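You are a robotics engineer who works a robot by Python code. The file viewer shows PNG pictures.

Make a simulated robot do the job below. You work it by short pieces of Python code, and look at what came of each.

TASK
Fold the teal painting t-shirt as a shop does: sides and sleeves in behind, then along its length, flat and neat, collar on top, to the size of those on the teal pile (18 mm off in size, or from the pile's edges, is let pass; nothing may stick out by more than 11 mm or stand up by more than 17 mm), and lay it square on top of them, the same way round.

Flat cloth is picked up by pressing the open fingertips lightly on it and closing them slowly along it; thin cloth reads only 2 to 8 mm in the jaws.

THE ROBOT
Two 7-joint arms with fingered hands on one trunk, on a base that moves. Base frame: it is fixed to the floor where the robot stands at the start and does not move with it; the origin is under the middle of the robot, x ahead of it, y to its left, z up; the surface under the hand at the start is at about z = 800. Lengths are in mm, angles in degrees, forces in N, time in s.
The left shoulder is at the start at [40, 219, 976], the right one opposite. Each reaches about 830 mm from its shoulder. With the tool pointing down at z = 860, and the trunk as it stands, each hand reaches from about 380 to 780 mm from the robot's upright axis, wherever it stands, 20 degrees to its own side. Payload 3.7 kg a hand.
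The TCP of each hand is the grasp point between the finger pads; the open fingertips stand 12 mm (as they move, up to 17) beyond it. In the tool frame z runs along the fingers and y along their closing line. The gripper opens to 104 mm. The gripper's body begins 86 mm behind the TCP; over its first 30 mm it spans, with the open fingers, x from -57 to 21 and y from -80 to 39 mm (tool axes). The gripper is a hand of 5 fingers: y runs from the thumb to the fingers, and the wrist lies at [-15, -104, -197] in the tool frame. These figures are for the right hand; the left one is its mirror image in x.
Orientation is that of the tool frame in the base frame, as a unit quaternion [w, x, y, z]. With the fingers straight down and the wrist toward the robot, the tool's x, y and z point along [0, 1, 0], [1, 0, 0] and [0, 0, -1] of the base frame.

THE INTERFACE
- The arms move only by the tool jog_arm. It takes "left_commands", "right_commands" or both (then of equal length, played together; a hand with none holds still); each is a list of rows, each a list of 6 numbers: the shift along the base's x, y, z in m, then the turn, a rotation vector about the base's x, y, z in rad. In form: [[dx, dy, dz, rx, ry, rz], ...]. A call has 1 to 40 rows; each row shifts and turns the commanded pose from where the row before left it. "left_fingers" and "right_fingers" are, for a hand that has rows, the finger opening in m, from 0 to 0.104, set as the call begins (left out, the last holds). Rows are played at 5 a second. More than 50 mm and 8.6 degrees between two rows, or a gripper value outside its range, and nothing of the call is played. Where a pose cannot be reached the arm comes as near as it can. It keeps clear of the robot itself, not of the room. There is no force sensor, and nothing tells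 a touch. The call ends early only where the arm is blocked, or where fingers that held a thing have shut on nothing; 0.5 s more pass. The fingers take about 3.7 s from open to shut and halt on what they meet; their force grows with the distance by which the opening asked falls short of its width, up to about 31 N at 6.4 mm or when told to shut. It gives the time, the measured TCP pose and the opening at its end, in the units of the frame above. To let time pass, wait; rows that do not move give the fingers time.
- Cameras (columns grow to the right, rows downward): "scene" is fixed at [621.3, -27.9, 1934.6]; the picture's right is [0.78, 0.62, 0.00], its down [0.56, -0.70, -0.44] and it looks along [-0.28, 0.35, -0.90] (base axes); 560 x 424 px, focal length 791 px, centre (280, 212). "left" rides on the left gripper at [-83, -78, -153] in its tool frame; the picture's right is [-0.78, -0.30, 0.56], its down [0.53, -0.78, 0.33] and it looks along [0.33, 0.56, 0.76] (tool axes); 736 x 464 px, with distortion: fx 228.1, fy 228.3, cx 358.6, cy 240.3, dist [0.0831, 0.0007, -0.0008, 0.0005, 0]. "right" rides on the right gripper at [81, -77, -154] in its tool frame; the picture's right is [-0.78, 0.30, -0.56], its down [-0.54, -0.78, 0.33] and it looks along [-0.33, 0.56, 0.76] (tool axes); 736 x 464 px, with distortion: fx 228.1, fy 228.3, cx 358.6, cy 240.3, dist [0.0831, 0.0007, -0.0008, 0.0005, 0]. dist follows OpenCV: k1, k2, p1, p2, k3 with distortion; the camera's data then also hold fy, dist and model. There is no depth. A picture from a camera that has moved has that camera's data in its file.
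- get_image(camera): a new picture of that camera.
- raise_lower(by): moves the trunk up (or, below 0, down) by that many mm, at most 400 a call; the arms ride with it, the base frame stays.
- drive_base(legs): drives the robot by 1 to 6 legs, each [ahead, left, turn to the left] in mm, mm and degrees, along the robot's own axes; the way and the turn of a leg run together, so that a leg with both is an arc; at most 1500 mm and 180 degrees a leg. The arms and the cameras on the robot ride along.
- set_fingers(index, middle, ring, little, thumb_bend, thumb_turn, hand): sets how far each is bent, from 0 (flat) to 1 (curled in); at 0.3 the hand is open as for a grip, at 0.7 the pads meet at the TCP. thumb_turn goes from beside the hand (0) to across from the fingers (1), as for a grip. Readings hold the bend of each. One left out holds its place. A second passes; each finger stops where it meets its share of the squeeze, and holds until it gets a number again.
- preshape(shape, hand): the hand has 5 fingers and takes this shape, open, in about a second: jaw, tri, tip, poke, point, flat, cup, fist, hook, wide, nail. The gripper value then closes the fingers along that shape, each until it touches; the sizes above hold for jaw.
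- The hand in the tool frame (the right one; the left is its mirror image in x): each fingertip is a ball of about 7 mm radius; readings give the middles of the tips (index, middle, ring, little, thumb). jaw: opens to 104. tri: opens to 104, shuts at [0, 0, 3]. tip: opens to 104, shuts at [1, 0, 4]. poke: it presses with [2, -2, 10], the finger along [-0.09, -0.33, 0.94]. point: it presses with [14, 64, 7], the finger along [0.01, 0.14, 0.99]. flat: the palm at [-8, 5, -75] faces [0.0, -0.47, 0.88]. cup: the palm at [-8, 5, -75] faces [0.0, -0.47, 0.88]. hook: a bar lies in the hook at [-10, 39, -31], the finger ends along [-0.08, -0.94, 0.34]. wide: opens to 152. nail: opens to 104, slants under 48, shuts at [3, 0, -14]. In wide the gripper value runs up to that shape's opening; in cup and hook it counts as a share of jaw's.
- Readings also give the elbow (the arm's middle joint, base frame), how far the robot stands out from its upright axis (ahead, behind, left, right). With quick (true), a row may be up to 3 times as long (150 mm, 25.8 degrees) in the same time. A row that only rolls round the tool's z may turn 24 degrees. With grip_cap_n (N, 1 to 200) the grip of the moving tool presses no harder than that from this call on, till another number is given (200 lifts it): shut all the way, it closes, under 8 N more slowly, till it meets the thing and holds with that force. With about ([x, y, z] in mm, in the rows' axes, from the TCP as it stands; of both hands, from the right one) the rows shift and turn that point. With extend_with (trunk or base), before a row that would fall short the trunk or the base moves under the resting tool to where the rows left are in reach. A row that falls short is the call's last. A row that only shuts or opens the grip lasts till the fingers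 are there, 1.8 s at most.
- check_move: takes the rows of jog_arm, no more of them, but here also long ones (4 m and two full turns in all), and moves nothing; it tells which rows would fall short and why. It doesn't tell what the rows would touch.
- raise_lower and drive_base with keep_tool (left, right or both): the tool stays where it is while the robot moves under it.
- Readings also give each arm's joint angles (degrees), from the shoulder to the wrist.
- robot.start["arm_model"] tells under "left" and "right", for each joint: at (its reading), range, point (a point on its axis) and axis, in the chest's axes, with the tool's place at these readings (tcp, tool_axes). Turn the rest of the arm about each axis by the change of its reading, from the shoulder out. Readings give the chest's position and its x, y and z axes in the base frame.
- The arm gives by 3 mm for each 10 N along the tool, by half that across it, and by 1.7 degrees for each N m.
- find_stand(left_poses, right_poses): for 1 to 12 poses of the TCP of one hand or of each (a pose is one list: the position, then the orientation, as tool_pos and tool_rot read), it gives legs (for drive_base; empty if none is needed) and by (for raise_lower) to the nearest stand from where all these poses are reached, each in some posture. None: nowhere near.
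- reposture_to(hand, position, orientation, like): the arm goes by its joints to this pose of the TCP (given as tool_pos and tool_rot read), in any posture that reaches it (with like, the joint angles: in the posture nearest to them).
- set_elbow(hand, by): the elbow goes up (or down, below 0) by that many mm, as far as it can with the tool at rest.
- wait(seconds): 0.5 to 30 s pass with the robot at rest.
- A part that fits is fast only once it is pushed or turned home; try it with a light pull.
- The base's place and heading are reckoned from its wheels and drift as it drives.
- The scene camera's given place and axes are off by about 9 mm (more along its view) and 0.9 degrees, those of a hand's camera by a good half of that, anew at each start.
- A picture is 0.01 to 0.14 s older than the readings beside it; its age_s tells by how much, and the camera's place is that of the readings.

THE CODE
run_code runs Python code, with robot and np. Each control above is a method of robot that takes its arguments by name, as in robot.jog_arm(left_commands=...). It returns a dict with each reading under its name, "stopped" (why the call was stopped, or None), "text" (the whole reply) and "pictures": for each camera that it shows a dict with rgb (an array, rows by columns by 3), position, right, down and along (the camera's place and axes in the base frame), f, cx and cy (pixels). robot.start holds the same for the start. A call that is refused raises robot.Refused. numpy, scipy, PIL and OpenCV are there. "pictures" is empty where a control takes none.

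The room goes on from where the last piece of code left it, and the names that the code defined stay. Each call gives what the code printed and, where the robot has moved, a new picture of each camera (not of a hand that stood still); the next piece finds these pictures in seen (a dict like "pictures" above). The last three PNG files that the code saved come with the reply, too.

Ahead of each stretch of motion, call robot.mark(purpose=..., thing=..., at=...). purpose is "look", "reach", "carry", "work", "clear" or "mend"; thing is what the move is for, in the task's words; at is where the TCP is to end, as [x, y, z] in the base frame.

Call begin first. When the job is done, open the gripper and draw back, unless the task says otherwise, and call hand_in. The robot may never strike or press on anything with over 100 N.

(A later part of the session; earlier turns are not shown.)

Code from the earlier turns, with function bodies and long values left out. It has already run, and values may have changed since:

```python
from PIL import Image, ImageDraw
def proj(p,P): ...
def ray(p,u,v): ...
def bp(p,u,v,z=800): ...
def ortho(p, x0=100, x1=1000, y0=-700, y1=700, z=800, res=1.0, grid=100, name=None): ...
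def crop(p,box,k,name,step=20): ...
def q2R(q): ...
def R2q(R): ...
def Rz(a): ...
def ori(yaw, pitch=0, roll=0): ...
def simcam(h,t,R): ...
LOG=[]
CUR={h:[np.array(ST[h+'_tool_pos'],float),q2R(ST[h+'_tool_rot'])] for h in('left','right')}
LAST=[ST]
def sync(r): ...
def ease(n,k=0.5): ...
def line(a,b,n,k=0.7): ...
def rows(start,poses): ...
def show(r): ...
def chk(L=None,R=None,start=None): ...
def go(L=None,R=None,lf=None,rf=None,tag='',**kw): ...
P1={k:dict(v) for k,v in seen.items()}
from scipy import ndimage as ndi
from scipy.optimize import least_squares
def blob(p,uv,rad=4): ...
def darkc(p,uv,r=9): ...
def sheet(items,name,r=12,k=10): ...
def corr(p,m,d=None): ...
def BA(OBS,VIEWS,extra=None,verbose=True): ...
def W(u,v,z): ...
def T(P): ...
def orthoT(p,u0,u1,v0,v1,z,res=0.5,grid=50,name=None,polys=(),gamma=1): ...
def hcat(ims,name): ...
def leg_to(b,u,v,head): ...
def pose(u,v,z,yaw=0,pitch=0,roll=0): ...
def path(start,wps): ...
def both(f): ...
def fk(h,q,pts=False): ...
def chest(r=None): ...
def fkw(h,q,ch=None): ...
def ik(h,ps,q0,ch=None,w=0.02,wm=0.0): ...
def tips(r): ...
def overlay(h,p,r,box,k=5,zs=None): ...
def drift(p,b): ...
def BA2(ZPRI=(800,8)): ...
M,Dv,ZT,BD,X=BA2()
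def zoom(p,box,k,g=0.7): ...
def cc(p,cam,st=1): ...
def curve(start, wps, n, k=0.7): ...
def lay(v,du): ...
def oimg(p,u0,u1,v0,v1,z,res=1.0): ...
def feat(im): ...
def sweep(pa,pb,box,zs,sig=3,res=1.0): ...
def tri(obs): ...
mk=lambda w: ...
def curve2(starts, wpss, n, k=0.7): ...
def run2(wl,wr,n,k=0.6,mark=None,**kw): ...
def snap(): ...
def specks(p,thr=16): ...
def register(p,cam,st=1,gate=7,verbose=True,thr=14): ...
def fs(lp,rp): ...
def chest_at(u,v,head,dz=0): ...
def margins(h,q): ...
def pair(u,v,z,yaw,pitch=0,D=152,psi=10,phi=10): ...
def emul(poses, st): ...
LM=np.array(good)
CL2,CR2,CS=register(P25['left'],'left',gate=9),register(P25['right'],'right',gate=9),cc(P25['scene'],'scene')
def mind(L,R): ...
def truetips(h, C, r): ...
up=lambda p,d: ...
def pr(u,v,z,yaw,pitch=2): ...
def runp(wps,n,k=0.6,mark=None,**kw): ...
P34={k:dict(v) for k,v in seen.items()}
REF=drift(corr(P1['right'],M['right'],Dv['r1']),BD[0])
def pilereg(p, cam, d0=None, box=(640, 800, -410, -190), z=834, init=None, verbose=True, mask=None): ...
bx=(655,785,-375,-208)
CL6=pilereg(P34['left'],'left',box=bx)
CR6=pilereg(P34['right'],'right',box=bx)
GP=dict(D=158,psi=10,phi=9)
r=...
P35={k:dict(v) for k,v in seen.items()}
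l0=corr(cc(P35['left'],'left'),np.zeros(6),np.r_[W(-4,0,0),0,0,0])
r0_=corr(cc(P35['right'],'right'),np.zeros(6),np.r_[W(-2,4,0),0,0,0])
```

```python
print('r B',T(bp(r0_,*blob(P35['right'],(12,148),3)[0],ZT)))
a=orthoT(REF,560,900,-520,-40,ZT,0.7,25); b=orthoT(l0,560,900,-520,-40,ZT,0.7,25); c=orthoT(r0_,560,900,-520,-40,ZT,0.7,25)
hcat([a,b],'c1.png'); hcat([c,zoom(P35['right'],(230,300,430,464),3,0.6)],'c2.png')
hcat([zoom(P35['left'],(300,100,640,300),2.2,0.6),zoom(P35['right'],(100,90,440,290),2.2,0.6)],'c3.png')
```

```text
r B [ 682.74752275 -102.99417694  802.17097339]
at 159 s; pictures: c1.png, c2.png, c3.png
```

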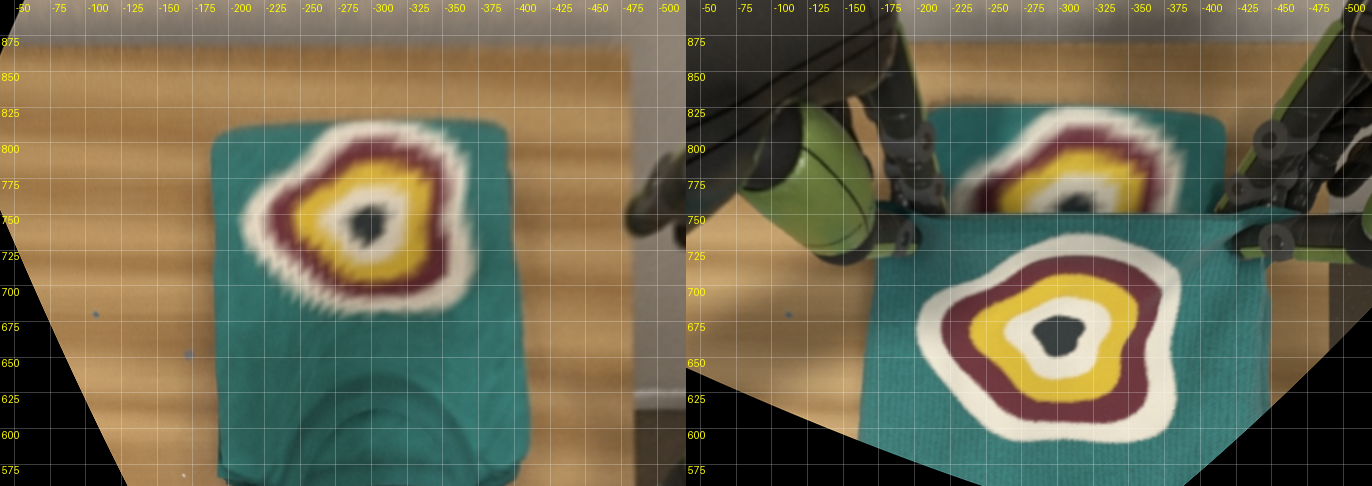

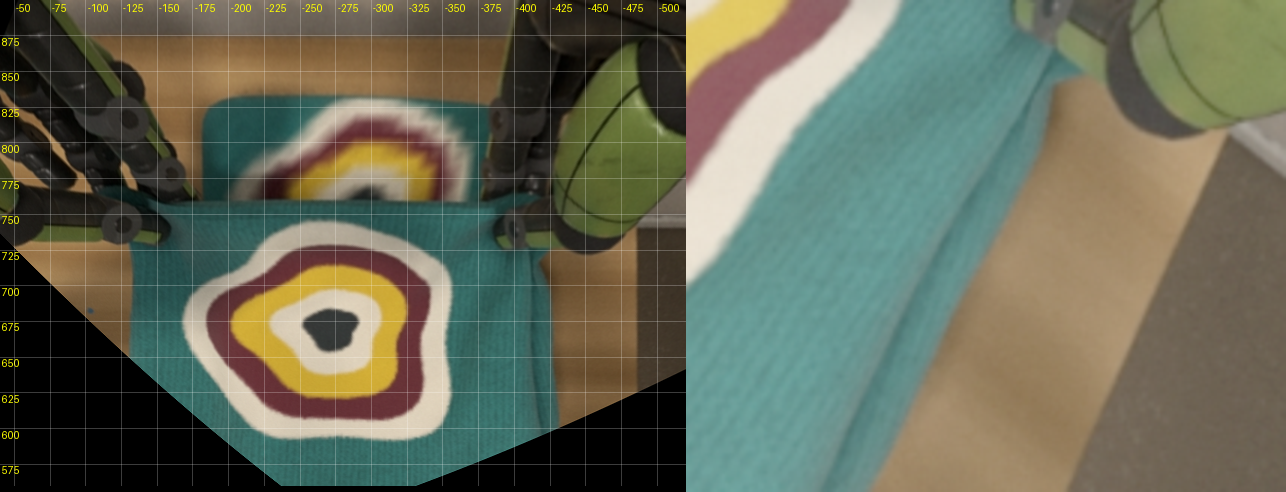

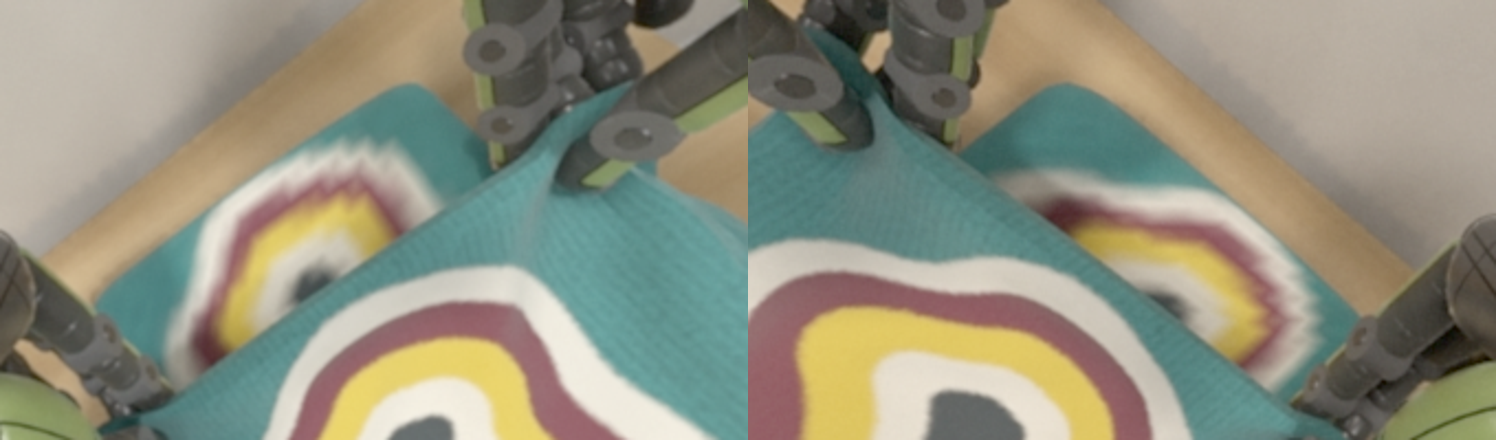

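```python
def offcam(P,h,du,dv): return corr(cc(P[h],h),np.zeros(6),np.r_[W(du,dv,0),0,0,0])
r=runp([(752,-300,918,0,-14)],6,0.8,mark=("carry","teal painting t-shirt, lay it on the teal pile"),tag='lay3b')
P36=snap()
hcat([orthoT(c,600,860,-470,-130,833,0.68,25) for c in(offcam(P35,'left',-5,6.5),offcam(P36,'left',-5,6.5),offcam(P36,'right',-7,4))],'c1.png')
```

```text
t 160.8 stopped None base [167.4, -99.1, 4.6] chest [171.7, -101.7, 1082.7]
  left [782.4, -33.3, 918.0] [-0.011, 0.667, 0.729, -0.155] w 0.0 j [98.1, 14.0, -95.6, 62.6, 87.1, -67.7, 54.3] elb [494.1, 204.0, 1125.0]
  right [821.9, -185.6, 917.9] [-0.15, 0.546, 0.823, -0.046] w 0.0 j [94.2, 23.3, -88.8, 50.8, 97.5, -70.0, 12.4] elb [532.9, -398.1, 1106.0]
   err left [-0.7 -0.8  0. ]   err right [ 0.5  0.2 -0.1]
left tcp [ 751.1 -221.6  918. ] bend [0.7, 0.7, 0.71, 0.72, 0.67, 1.0] 
   tool [[-6.8, 3.3, 3.8], [8.5, 6.5, 4.0], [28.6, 0.3, 1.1], [43.3, 1.8, -11.7], [2.3, -11.8, 2.8]] 
   lowest z [907.9 904.  904.4 913.4 910.7]
right tcp [ 752.6 -378.9  917.9] bend [0.71, 0.72, 0.72, 0.72, 0.62, 0.99] 
   tool [[5.6, 1.1, 4.0], [-10.0, -2.0, 3.5], [-26.5, -0.9, -0.2], [-43.3, 1.0, -11.6], [4.0, -16.1, 1.9]] 
   lowest z [907.9 906.1 906.1 913.2 913.7]
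at 164 s; pictures: scene, right, left, c1.png
```

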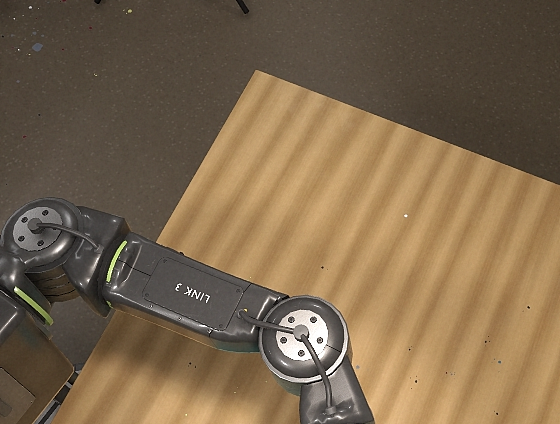

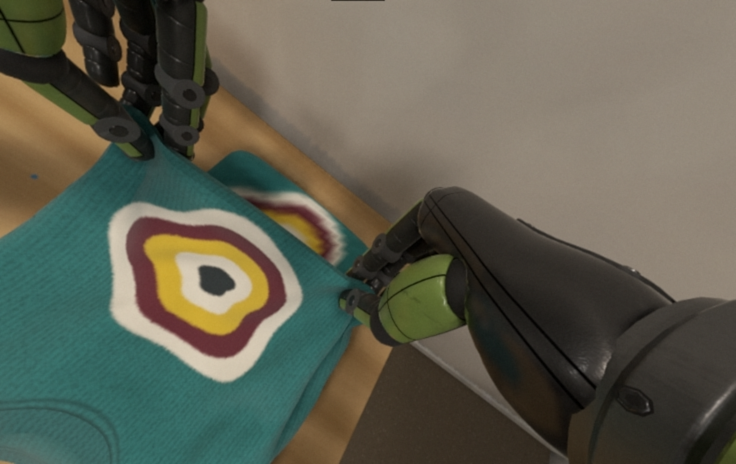

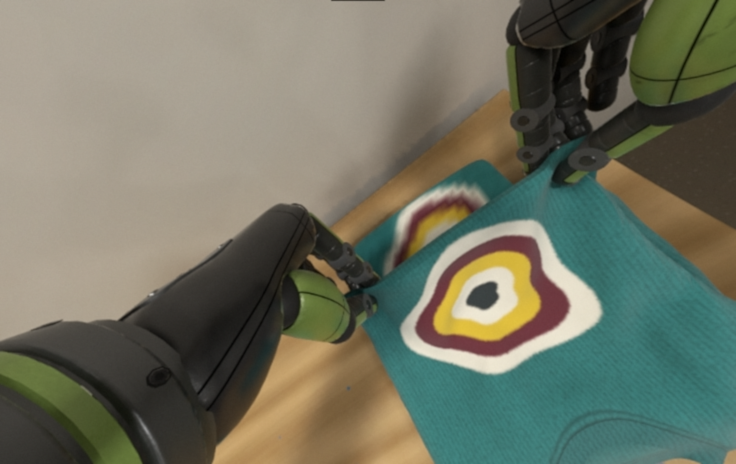

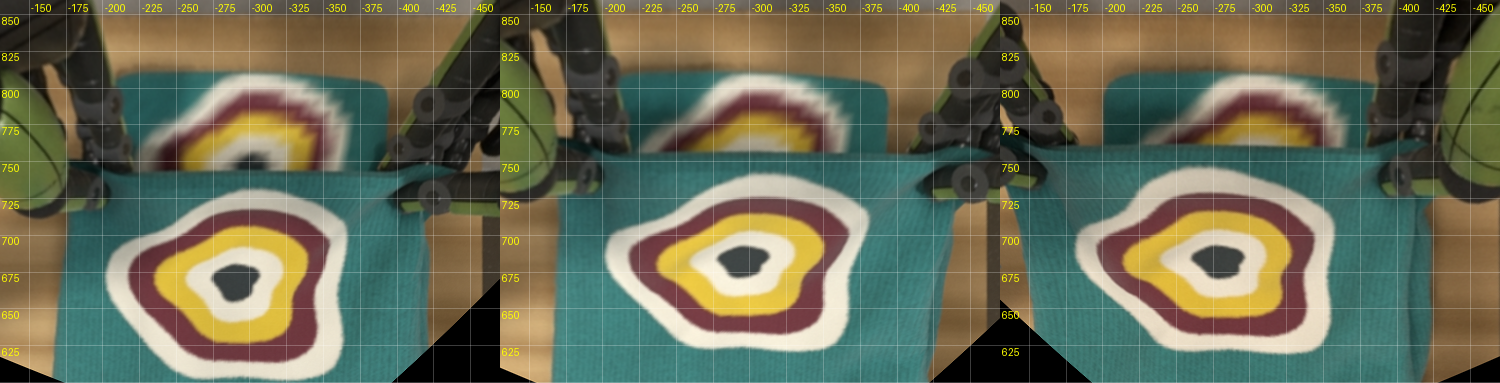

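```python
import inspect
print(GP, CUR)
P=snap()
print(P.keys())
```

```text
{'D': 158, 'psi': 10, 'phi': 9} {'left': [array([783.12712509, -32.51009002, 918.        ]), array([[-0.11056168,  0.96917999, -0.22015054],
       [ 0.97489437,  0.06267953, -0.21366384],
       [-0.19327979, -0.23824656, -0.95177807]])], 'right': [array([ 821.35078459, -185.81681477,  918.        ]), array([[-0.36006502,  0.8851614 , -0.29469049],
       [ 0.9126862 ,  0.3996597 ,  0.08529955],
       [ 0.19327979, -0.23824656, -0.95177807]])]}
dict_keys(['scene', 'right', 'left'])
at 164 s; pictures: none, as the robot has not moved
```

```python
CL=offcam(P,'left',-5,6.5); CR=offcam(P,'right',-7,4)
print(T(CL['position']),T(CR['position']))
Image.fromarray(P['left']['rgb']).resize((1472,928),Image.BICUBIC).save('l.png')
Image.fromarray(P['right']['rgb']).resize((1472,928),Image.BICUBIC).save('r.png')
a=orthoT(CL,480,880,-450,-140,836,0.6); b=orthoT(CR,480,880,-450,-140,836,0.6)
hcat([a,b],'o.png')
```

```text
[ 705.49955681 -259.10224874 1103.07095528] [ 699.27641082 -338.30324263 1089.36247066]
at 164 s; pictures: l.png, r.png, o.png
```

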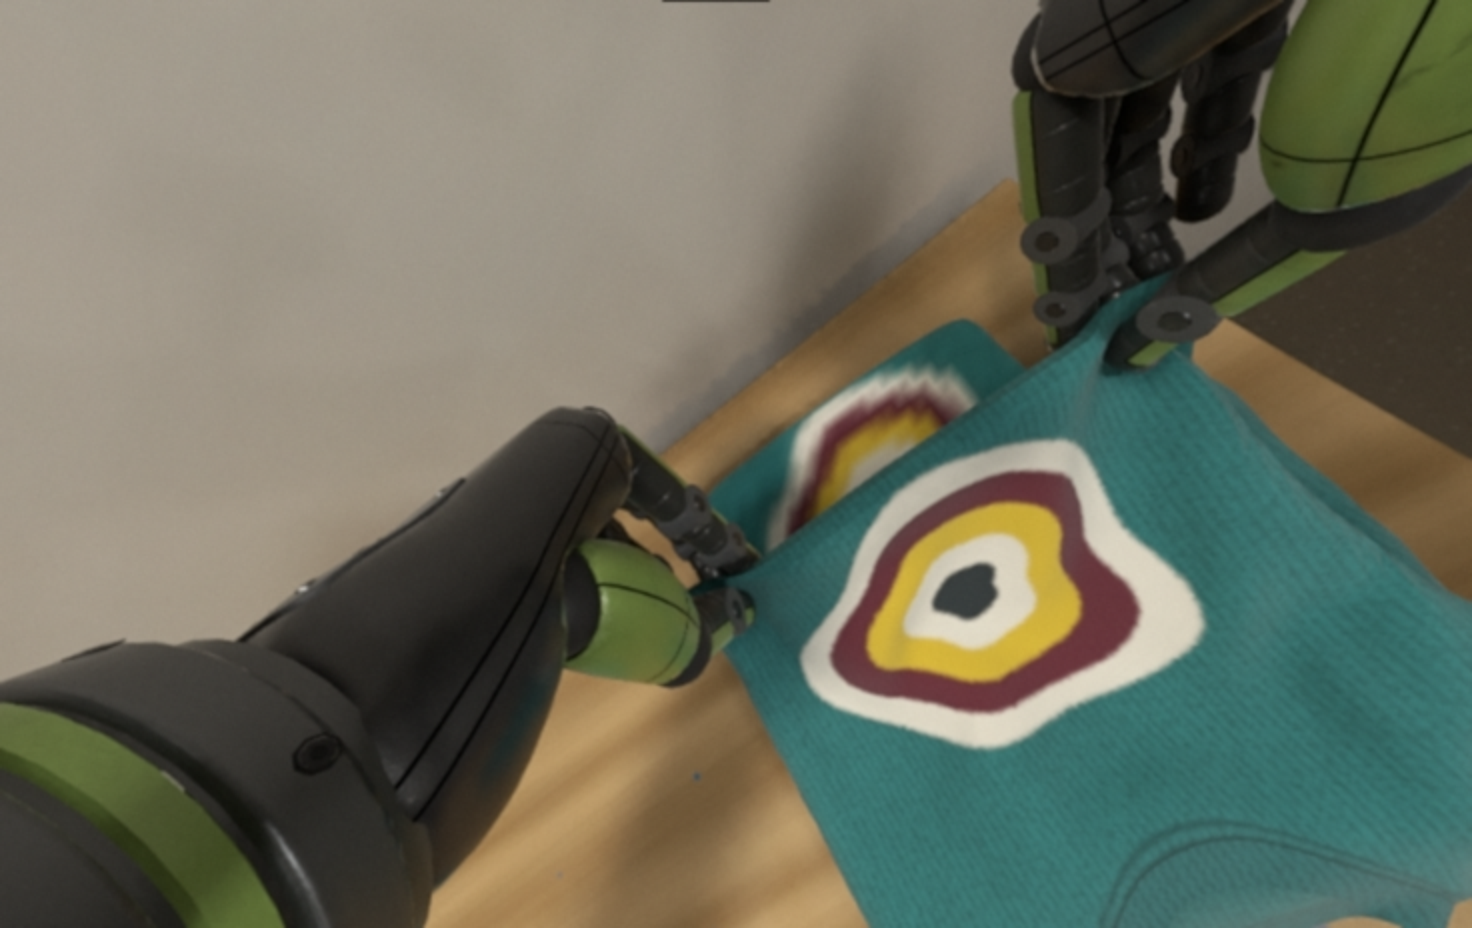

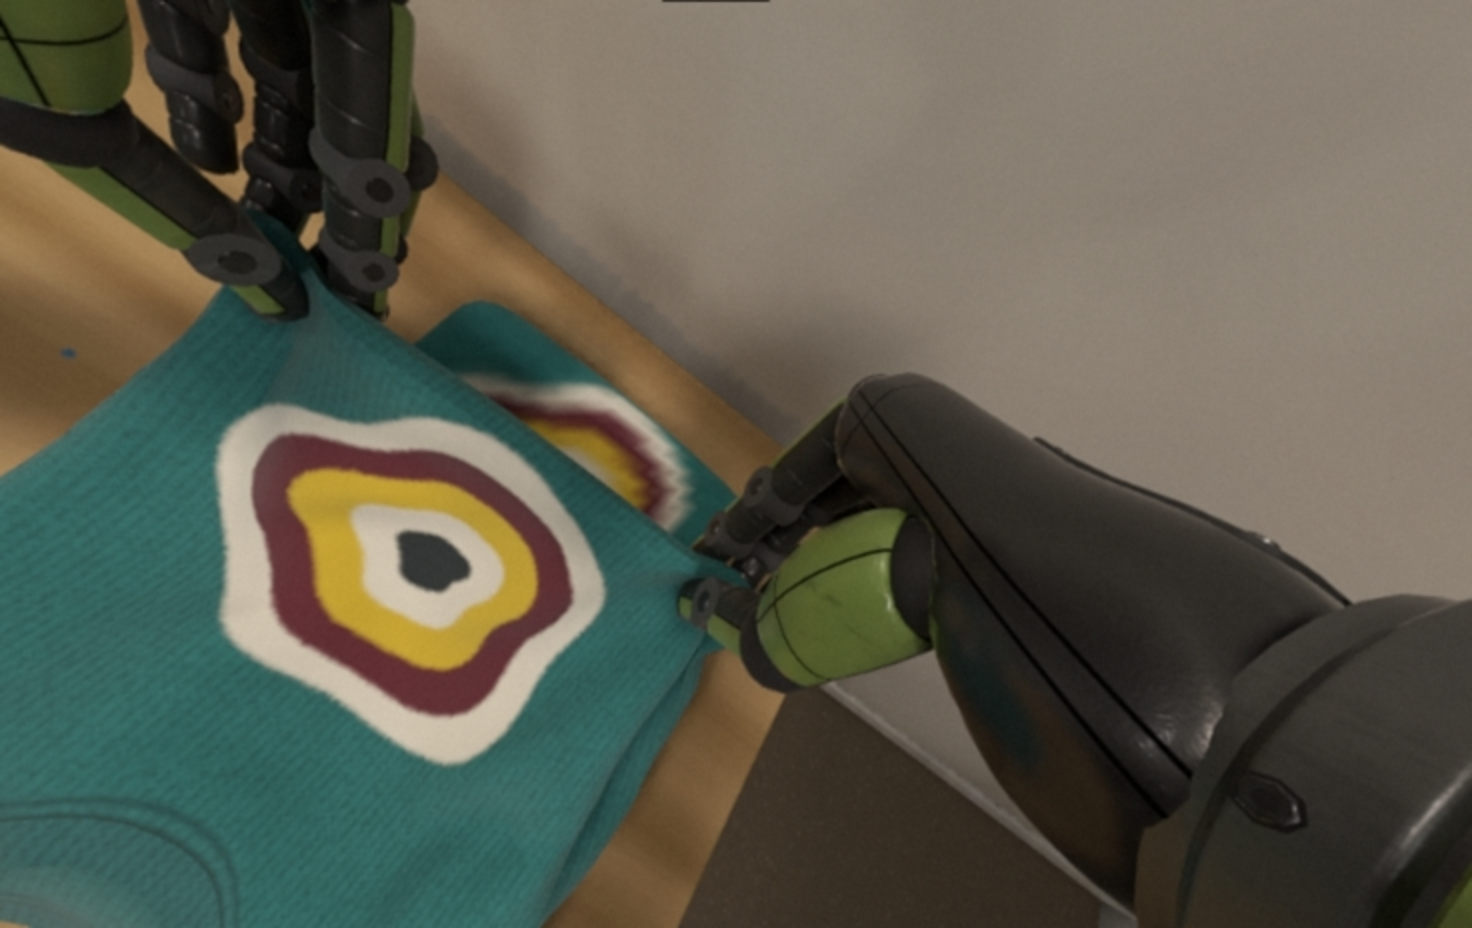

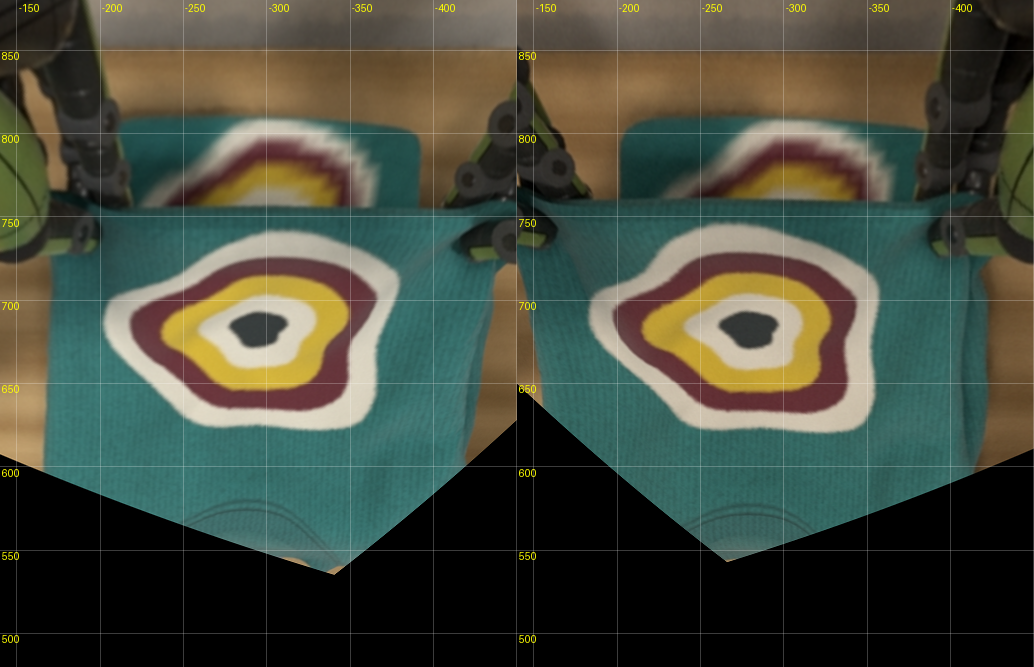

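```python
r=LAST[0]
print({k:r[k] for k in r if 'open' in k or 'joint' in k or 'bend' in k})
a=zoom(P['left'],(480,340,736,464),5); b=zoom(P['right'],(0,340,256,464),5)
I=Image.new('RGB',(1280,1240)); I.paste(a,(0,0)); I.paste(b,(0,620)); I.save('z.png')
print('eye',tri([(CL,(483,295.5)),(CR,(216.5,280))]))
print('L index PIP',tri([(CL,(345,255)),(CR,(189.5,94))]))
print('R index PIP',tri([(CL,(522,120)),(CR,(379,246))]))
for z in(845,855,865):
    pass
ims=[]
for z in (840,855,870):
    a=np.array(orthoT(CL,520,660,-440,-160,z,0.5,grid=0)).astype(float); b=np.array(orthoT(CR,520,660,-440,-160,z,0.5,grid=0)).astype(float)
    ims.append(np.concatenate([a,b],1))
im=np.concatenate(ims,0); im=np.clip((im-30)*2.2,0,255).astype(np.uint8); Image.fromarray(im).save('o.png')
Image.fromarray(P['scene']['rgb']).resize((1120,848),Image.BICUBIC).save('s.png')
```

```text
{'left_bend': [0.7, 0.7, 0.71, 0.72, 0.67, 1.0], 'left_joint angles': [98.1, 14.0, -95.6, 62.6, 87.1, -67.7, 54.3], 'right_bend': [0.71, 0.72, 0.72, 0.72, 0.62, 0.99], 'right_joint angles': [94.2, 23.3, -88.8, 50.8, 97.5, -70.0, 12.4], "left joints allow a turn about the tool's z of": [70.0, -50.0], "right joints allow a turn about the tool's z of": [70.0, -30.0]}
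eye (array([ 686.1, -289.5,  876.6]), [array([0.2, 0.2]), array([ 0.2, -0.2])])
L index PIP (array([ 765.9, -223.2,  945.3]), [array([-0.6, -1.1]), array([-1.2,  0.9])])
R index PIP (array([ 766.7, -371.4,  940.1]), [array([0.3, 0.8]), array([ 0.5, -0.5])])
at 164 s; pictures: z.png, o.png, s.png
```

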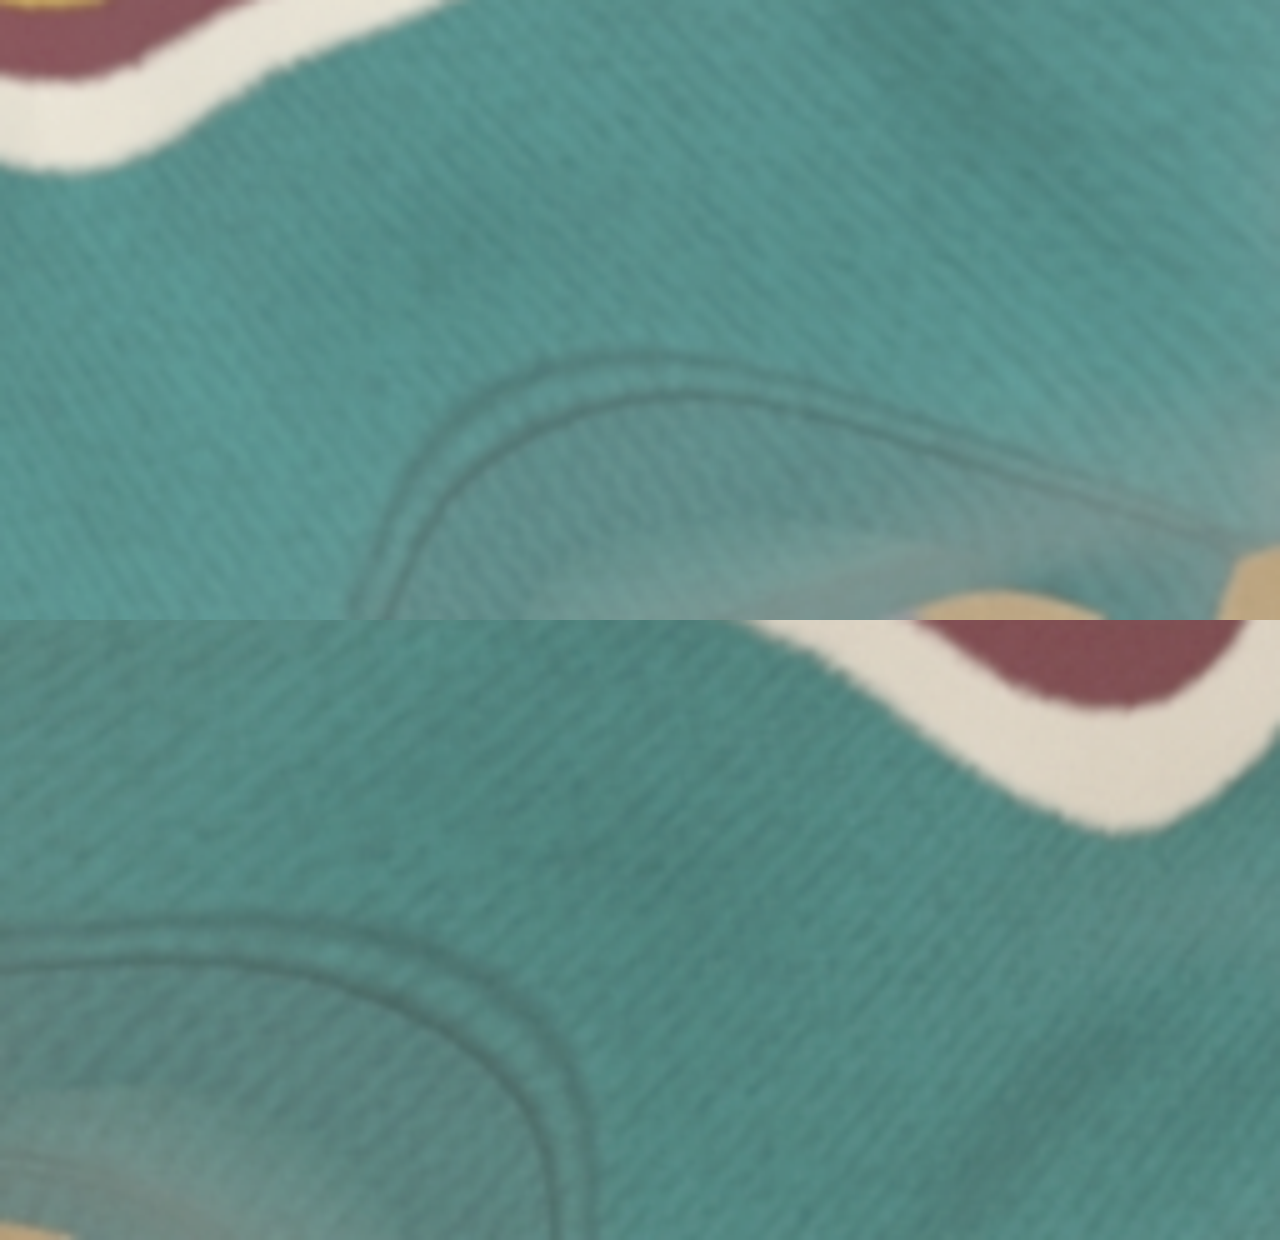

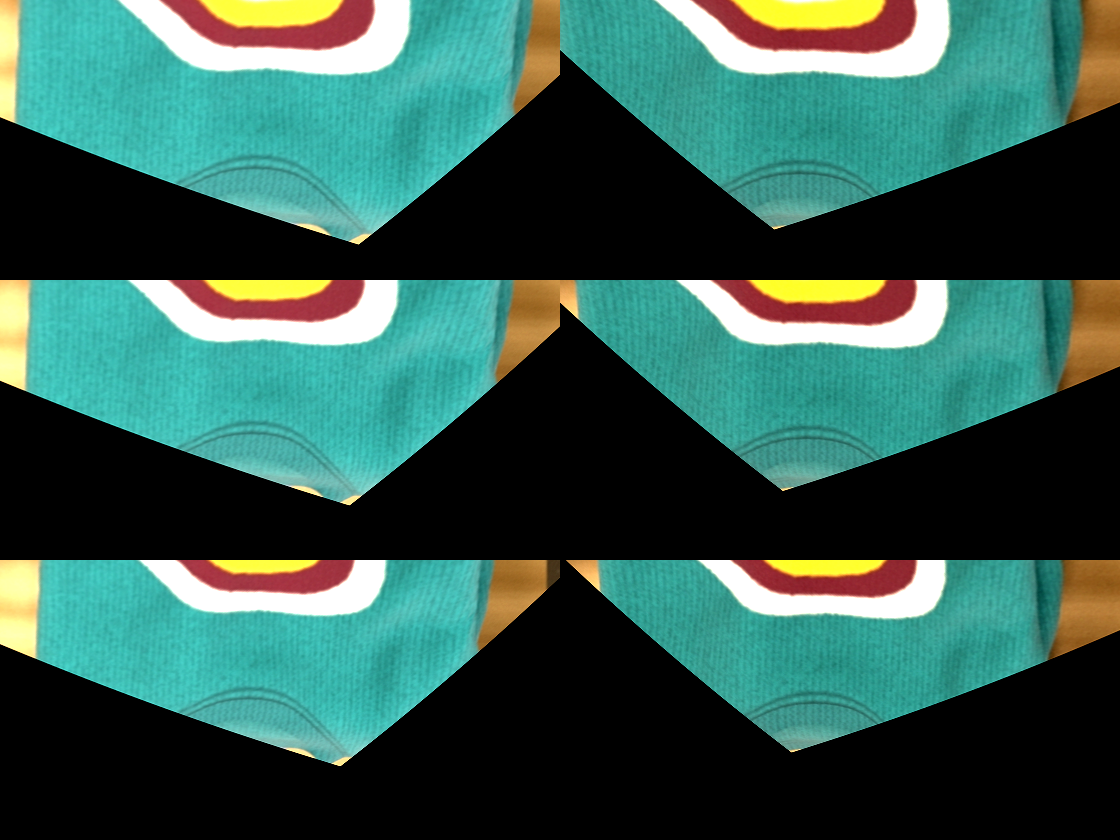

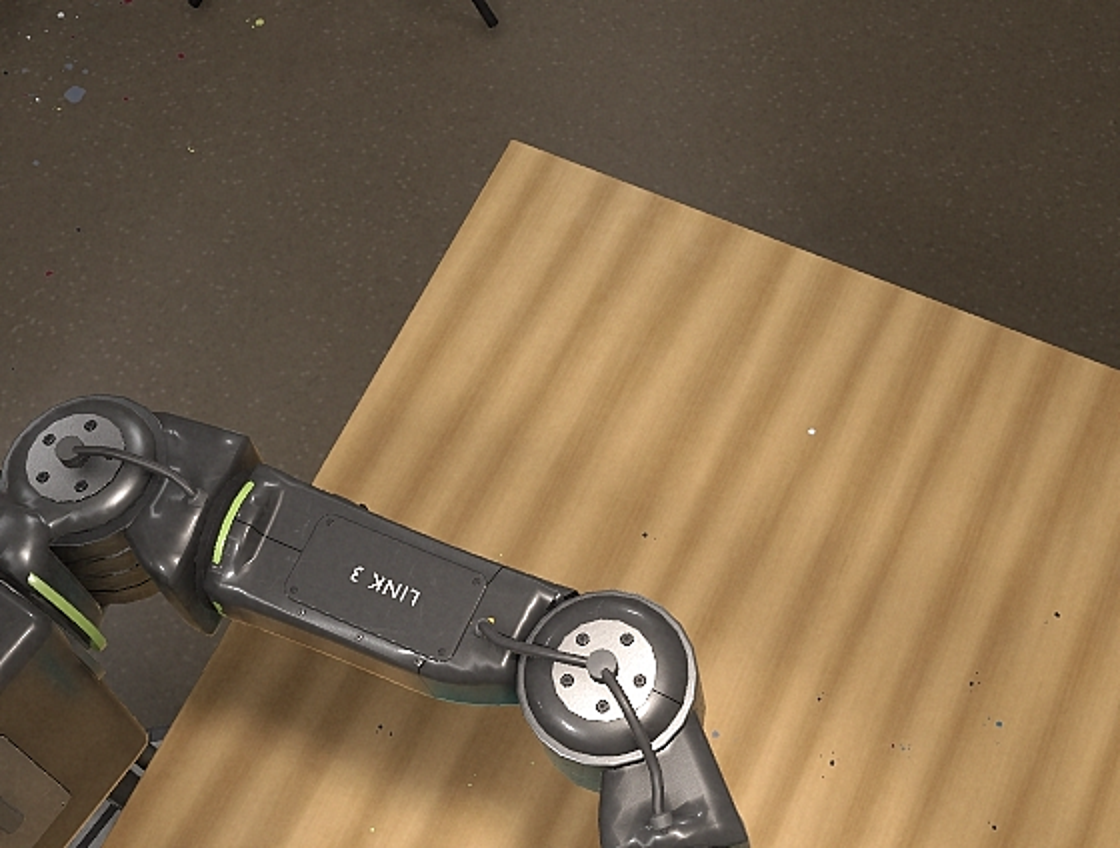

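```python
for i,(t,r) in enumerate(LOG): print(i,t,round(r.get('time',r.get('t',0)),1) if isinstance(r.get('time',0),(int,float)) else '',list(r['pictures'].keys()),T(np.array(r['right_tool_pos'])).round(),T(np.array(r['left_tool_pos'])).round())
print(LAST[0].keys())
```

```text
0 pre 3.5 [] [ 561. -357.  990.] [ 627.   74. 1001.]
1 drive 5.6 [] [635.  -4. 991.] [ 594.  430. 1000.]
2 repost 11.2 [] [635.  -5. 990.] [632. 415. 949.]
3 above1 13.6 [] [640.  -7. 836.] [640. 414. 836.]
4 touch1 15.0 [] [643.  -6. 816.] [643. 416. 816.]
5 touch2 15.6 [] [643.  -6. 816.] [643. 415. 815.]
6 close1 18.3 [] [642.  -6. 815.] [643. 415. 815.]
7 lift1 22.0 [] [487.  -7. 990.] [483. 417. 990.]
8 lay1 27.6 [] [681.  -6. 836.] [678. 416. 836.]
9 rel1 30.3 [] [721.  -6. 840.] [719. 417. 838.]
10 above2 33.5 [] [503. -12. 835.] [501. 406. 834.]
11 touch3 34.8 [] [508. -12. 816.] [505. 407. 814.]
12 close2 37.2 [] [507. -13. 816.] [505. 406. 815.]
13 lift2a 39.7 [] [553. -13. 877.] [551. 408. 876.]
14 lift2b 43.0 [] [702. -13. 993.] [701. 407. 993.]
15 lift2c 46.3 [] [ 616.  -13. 1106.] [ 621.  407. 1106.]
16 lay2a 50.4 [] [ 744.  -13. 1017.] [ 743.  408. 1017.]
17 lay2b 61.0 [] [592. -13. 850.] [566. 408. 849.]
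18 lift2d 69.0 [] [ 758.  -12. 1015.] [ 728.  408. 1015.]
19 lay2c 72.3 [] [656. -12. 928.] [622. 407. 928.]
20 drive2 74.0 [] [601. -12. 928.] [567. 407. 928.]
21 lay2d 79.1 [] [559. -13. 838.] [523. 407. 838.]
22 lay2e 96.3 [] [576. -13. 842.] [540. 407. 844.]
23 roll1 100.1 [] [645. -11. 930.] [585. 407. 930.]
24 roll2 102.0 [] [613. -11. 931.] [551. 407. 931.]
25 lay2f 106.1 [] [514. -11. 835.] [454. 407. 836.]
26 rel2 110.0 [] [495.  -5. 915.] [445. 406. 916.]
27 drive3 114.2 [] [ 465. -113. 1024.] [ 581.  284. 1025.]
28 above3 119.4 [] [492. 202. 849.] [647. 224. 849.]
29 press1 123.4 [] [495.  20. 819.] [647. 224. 850.]
30 press1b 125.6 [] [504.  36. 852.] [647. 224. 850.]
31 press1c 130.3 [] [492. 203. 842.] [647. 224. 850.]
32 touch4 132.1 [] [492. 203. 818.] [646. 224. 819.]
33 close3 135.0 [] [492. 202. 818.] [646. 225. 819.]
34 close3b 137.8 [] [492. 202. 825.] [647. 225. 825.]
35 lift3 141.4 [] [ 483.  197. 1089.] [ 636.  229. 1090.]
36 drive4 146.2 [] [ 587. -128. 1089.] [ 728.  -60. 1089.]
37 swing 153.4 [] [ 453. -375. 1068.] [ 450. -219. 1068.]
38 lay3a 158.9 [] [ 746. -377.  887.] [ 743. -219.  888.]
39 lay3b 160.8 [] [ 753. -379.  918.] [ 751. -222.  918.]
dict_keys(['stopped', 'text', 't', 'left_tool_pos', 'left_tool_rot', 'left_width', 'left_shape', 'left_bend', 'left_fingertips', 'left_joint angles', 'left_elbow', 'right_tool_pos', 'right_tool_rot', 'right_width', 'right_shape', 'right_bend', 'right_fingertips', 'right_joint angles', 'right_elbow', "left joints allow a turn about the tool's z of", "right joints allow a turn about the tool's z of", 'trunk travel left (down, up)', 'robot x, y, heading', 'stands out', 'chest position', 'chest axes', 'pictures'])
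at 164 s; pictures: none, as the robot has not moved
```

```python
for k,v in list(globals().items()):
    if isinstance(v,dict):
        if 'rgb' in v: print(k,'cam',T(np.array(v['position'])).round())
        elif any(isinstance(x,dict) and 'rgb' in x for x in v.values()): print(k,{c:T(np.array(x['position'])).round().tolist() for c,x in v.items() if isinstance(x,dict) and 'rgb' in x})
print(LAST[0]['left_width'],LAST[0]['right_width'])
```

```text
seen {'scene': [596.0, -177.0, 1935.0], 'right': [709.0, -338.0, 1099.0], 'left': [707.0, -266.0, 1098.0]}
p cam [ 697. -337. 1059.]
S0 {'scene': [596.0, -177.0, 1935.0], 'right': [363.0, 37.0, 1171.0], 'left': [293.0, 301.0, 1210.0]}
P1 {'scene': [596.0, -177.0, 1935.0], 'right': [505.0, -261.0, 1145.0], 'left': [531.0, 12.0, 1153.0]}
CV {'s0': [593.0, -162.0, 1921.0], 'r0': [360.0, 33.0, 1165.0], 'l0': [295.0, 304.0, 1219.0], 'r1': [502.0, -267.0, 1136.0], 'l1': [533.0, 14.0, 1162.0], 'r2': [555.0, 69.0, 1136.0], 'l2': [517.0, 349.0, 1163.0]}
P2 {'scene': [596.0, -177.0, 1935.0], 'right': [557.0, 76.0, 1145.0], 'left': [515.0, 347.0, 1153.0]}
P {'scene': [596.0, -177.0, 1935.0], 'right': [709.0, -338.0, 1099.0], 'left': [707.0, -266.0, 1098.0]}
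P3 {'scene': [596.0, -177.0, 1935.0], 'right': [557.0, 75.0, 1145.0], 'left': [555.0, 332.0, 1102.0]}
P4 {'scene': [596.0, -177.0, 1935.0], 'right': [562.0, 73.0, 990.0], 'left': [562.0, 331.0, 990.0]}
P5 {'scene': [596.0, -177.0, 1935.0], 'right': [562.0, 75.0, 968.0], 'left': [562.0, 333.0, 967.0]}
P6 {'scene': [596.0, -177.0, 1935.0], 'right': [410.0, 74.0, 1144.0], 'left': [405.0, 334.0, 1143.0]}
ps cam [ 594. -157. 1918.]
P7 {'scene': [596.0, -177.0, 1935.0], 'right': [637.0, 75.0, 1002.0], 'left': [634.0, 334.0, 1002.0]}
P8 {'scene': [596.0, -177.0, 1935.0], 'right': [651.0, 75.0, 998.0], 'left': [649.0, 333.0, 995.0]}
P9 {'scene': [596.0, -177.0, 1935.0], 'right': [423.0, 70.0, 987.0], 'left': [421.0, 323.0, 986.0]}
P10 {'scene': [596.0, -177.0, 1935.0], 'right': [427.0, 69.0, 968.0], 'left': [425.0, 324.0, 966.0]}
P11 {'scene': [596.0, -177.0, 1935.0], 'right': [427.0, 69.0, 969.0], 'left': [424.0, 323.0, 966.0]}
P12 {'scene': [596.0, -177.0, 1935.0], 'right': [608.0, 67.0, 1139.0], 'left': [606.0, 324.0, 1137.0]}
P13 {'scene': [596.0, -177.0, 1935.0], 'right': [527.0, 68.0, 1253.0], 'left': [532.0, 324.0, 1253.0]}
P14 {'scene': [596.0, -177.0, 1935.0], 'right': [635.0, 68.0, 1151.0], 'left': [635.0, 325.0, 1150.0]}
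P15 {'scene': [596.0, -177.0, 1935.0], 'right': [442.0, 68.0, 937.0], 'left': [417.0, 325.0, 936.0]}
P16 {'scene': [596.0, -177.0, 1935.0], 'right': [640.0, 69.0, 1141.0], 'left': [610.0, 324.0, 1140.0]}
P17 {'scene': [596.0, -177.0, 1935.0], 'right': [518.0, 68.0, 1033.0], 'left': [485.0, 324.0, 1032.0]}
P18 {'scene': [596.0, -177.0, 1935.0], 'right': [463.0, 68.0, 1032.0], 'left': [429.0, 324.0, 1031.0]}
P19 {'scene': [596.0, -177.0, 1935.0], 'right': [398.0, 68.0, 901.0], 'left': [364.0, 324.0, 900.0]}
P20 {'scene': [596.0, -177.0, 1935.0], 'right': [415.0, 68.0, 905.0], 'left': [380.0, 324.0, 907.0]}
P21 {'scene': [596.0, -177.0, 1935.0], 'right': [497.0, 70.0, 1020.0], 'left': [438.0, 325.0, 1019.0]}
P22 {'scene': [596.0, -177.0, 1935.0], 'right': [463.0, 70.0, 1018.0], 'left': [402.0, 325.0, 1017.0]}
P23 {'scene': [596.0, -177.0, 1935.0], 'right': [353.0, 70.0, 898.0], 'left': [294.0, 324.0, 897.0]}
P24 {'scene': [596.0, -177.0, 1935.0], 'right': [387.0, 76.0, 1050.0], 'left': [338.0, 322.0, 1049.0]}
CL cam [ 705. -259. 1103.]
CR cam [ 699. -338. 1089.]
CS cam [ 594. -157. 1918.]
ps2 cam [ 649. -157. 1918.]
P25 {'scene': [596.0, -177.0, 1935.0], 'right': [398.0, 4.0, 1159.0], 'left': [449.0, 249.0, 1158.0]}
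CL2 cam [ 450.  247. 1166.]
CR2 cam [ 397.   -3. 1151.]
P26 {'scene': [596.0, -177.0, 1935.0], 'right': [518.0, 292.0, 1015.0], 'left': [595.0, 305.0, 1014.0]}
CL3 cam [ 594.  297. 1019.]
CR3 cam [ 517.  289. 1007.]
C cam [ 358. -329. 1221.]
P27 {'scene': [596.0, -177.0, 1935.0], 'right': [521.0, 109.0, 984.0], 'left': [595.0, 304.0, 1015.0]}
P28 {'scene': [596.0, -177.0, 1935.0], 'right': [529.0, 125.0, 1017.0], 'left': [595.0, 304.0, 1015.0]}
P29 {'scene': [596.0, -177.0, 1935.0], 'right': [518.0, 293.0, 1007.0], 'left': [595.0, 304.0, 1015.0]}
P30 {'scene': [596.0, -177.0, 1935.0], 'right': [520.0, 299.0, 979.0], 'left': [591.0, 312.0, 980.0]}
P31 {'scene': [596.0, -177.0, 1935.0], 'right': [521.0, 299.0, 986.0], 'left': [591.0, 311.0, 986.0]}
P32 {'scene': [596.0, -177.0, 1935.0], 'right': [504.0, 295.0, 1250.0], 'left': [575.0, 313.0, 1250.0]}
CL4 cam [ 574.  305. 1256.]
CR4 cam [ 504.  290. 1243.]
P33 {'scene': [596.0, -177.0, 1935.0], 'right': [584.0, -28.0, 1251.0], 'left': [648.0, 5.0, 1250.0]}
CL5 cam [ 6.510e+02 -1.000e+00  1.257e+03]
CR5 cam [ 584.  -28. 1242.]
P34 {'scene': [596.0, -177.0, 1935.0], 'right': [360.0, -336.0, 1230.0], 'left': [358.0, -266.0, 1228.0]}
REF cam [ 505. -266. 1134.]
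CL6 cam [ 354. -267. 1235.]
CR6 cam [ 358. -329. 1221.]
P35 {'scene': [596.0, -177.0, 1935.0], 'right': [702.0, -336.0, 1068.0], 'left': [699.0, -265.0, 1068.0]}
l0 cam [ 699. -264. 1073.]
r0_ cam [ 697. -337. 1059.]
P36 {'scene': [596.0, -177.0, 1935.0], 'right': [709.0, -338.0, 1099.0], 'left': [707.0, -266.0, 1098.0]}
0.0 0.0
at 164 s; pictures: none, as the robot has not moved
```

```python
a=orthoT(CL2,420,720,-30,470,808,0.6,gamma=0.8)
a=a.rotate(0)
b=orthoT(CL,540,780,-440,-150,876,0.6,gamma=0.8); c=orthoT(CR,540,780,-440,-150,876,0.6,gamma=0.8)
a.save('a.png'); hcat([b,c],'b.png')
zs=np.arange(835,925,2.)
Z,Cm,Cd,G=sweep(CL,CR,(560,770,-420,-160),zs,sig=5)
import matplotlib
matplotlib.use('Agg')
import matplotlib.pyplot as plt
plt.figure(figsize=(10,7)); plt.imshow(np.where(Cm>0.5,Z,np.nan),extent=(-160,-420,560,770),cmap='turbo'); plt.colorbar(); plt.savefig('h.png',dpi=90); plt.close()
```

```text
Traceback (most recent call last):
  File "code93", line 7, in <module>
    import matplotlib
ModuleNotFoundError: No module named 'matplotlib'
at 164 s; pictures: a.png, b.png
```

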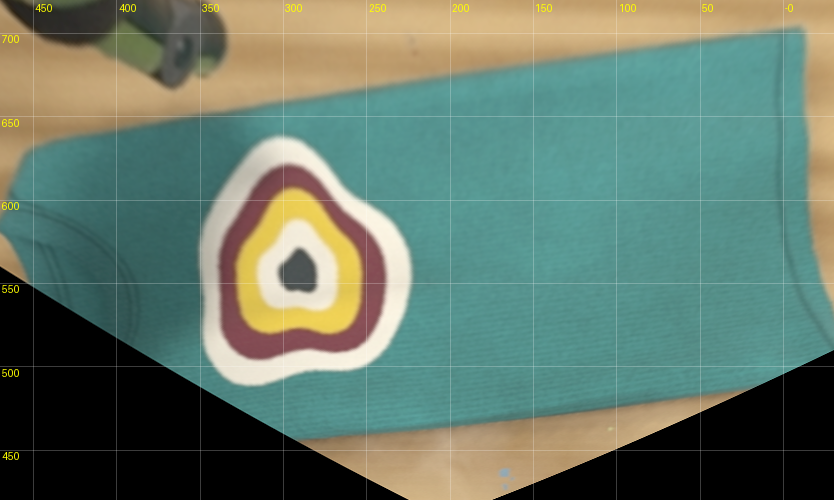

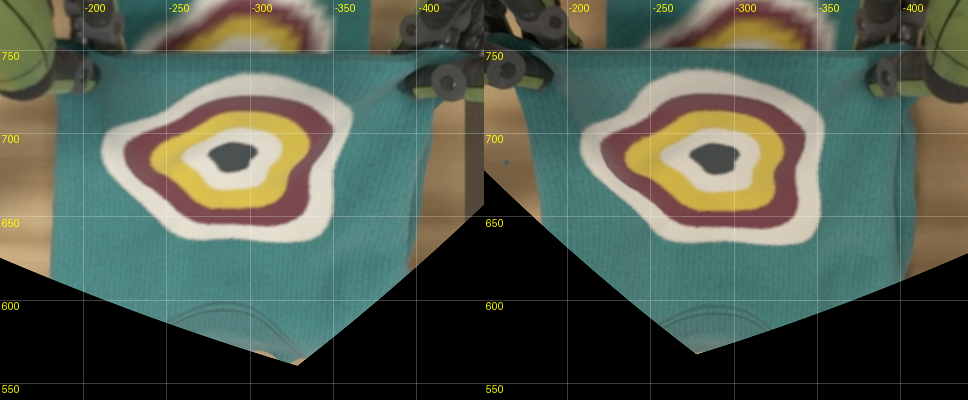

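```python
def enh(p,box,k,lo=0,hi=140):
    a=p['rgb'].astype(float); a=np.clip((a-lo)/(hi-lo),0,1)**0.9*255
    im=Image.fromarray(a.astype(np.uint8)).crop(box); return im.resize((int(im.width*k),int(im.height*k)),Image.BICUBIC)
hcat([enh(P['right'],(220,270,400,464),4),enh(P['left'],(560,130,736,324),4,0,170)],'a.png')
hcat([enh(P35['right'],(220,270,400,464),4),enh(P35['left'],(560,130,736,324),4,0,170)],'b.png')
hcat([enh(P['left'],(320,270,500,464),4,0,170),enh(P['right'],(0,90,180,284),4,0,170)],'c.png')
```

```text
at 164 s; pictures: a.png, b.png, c.png
```

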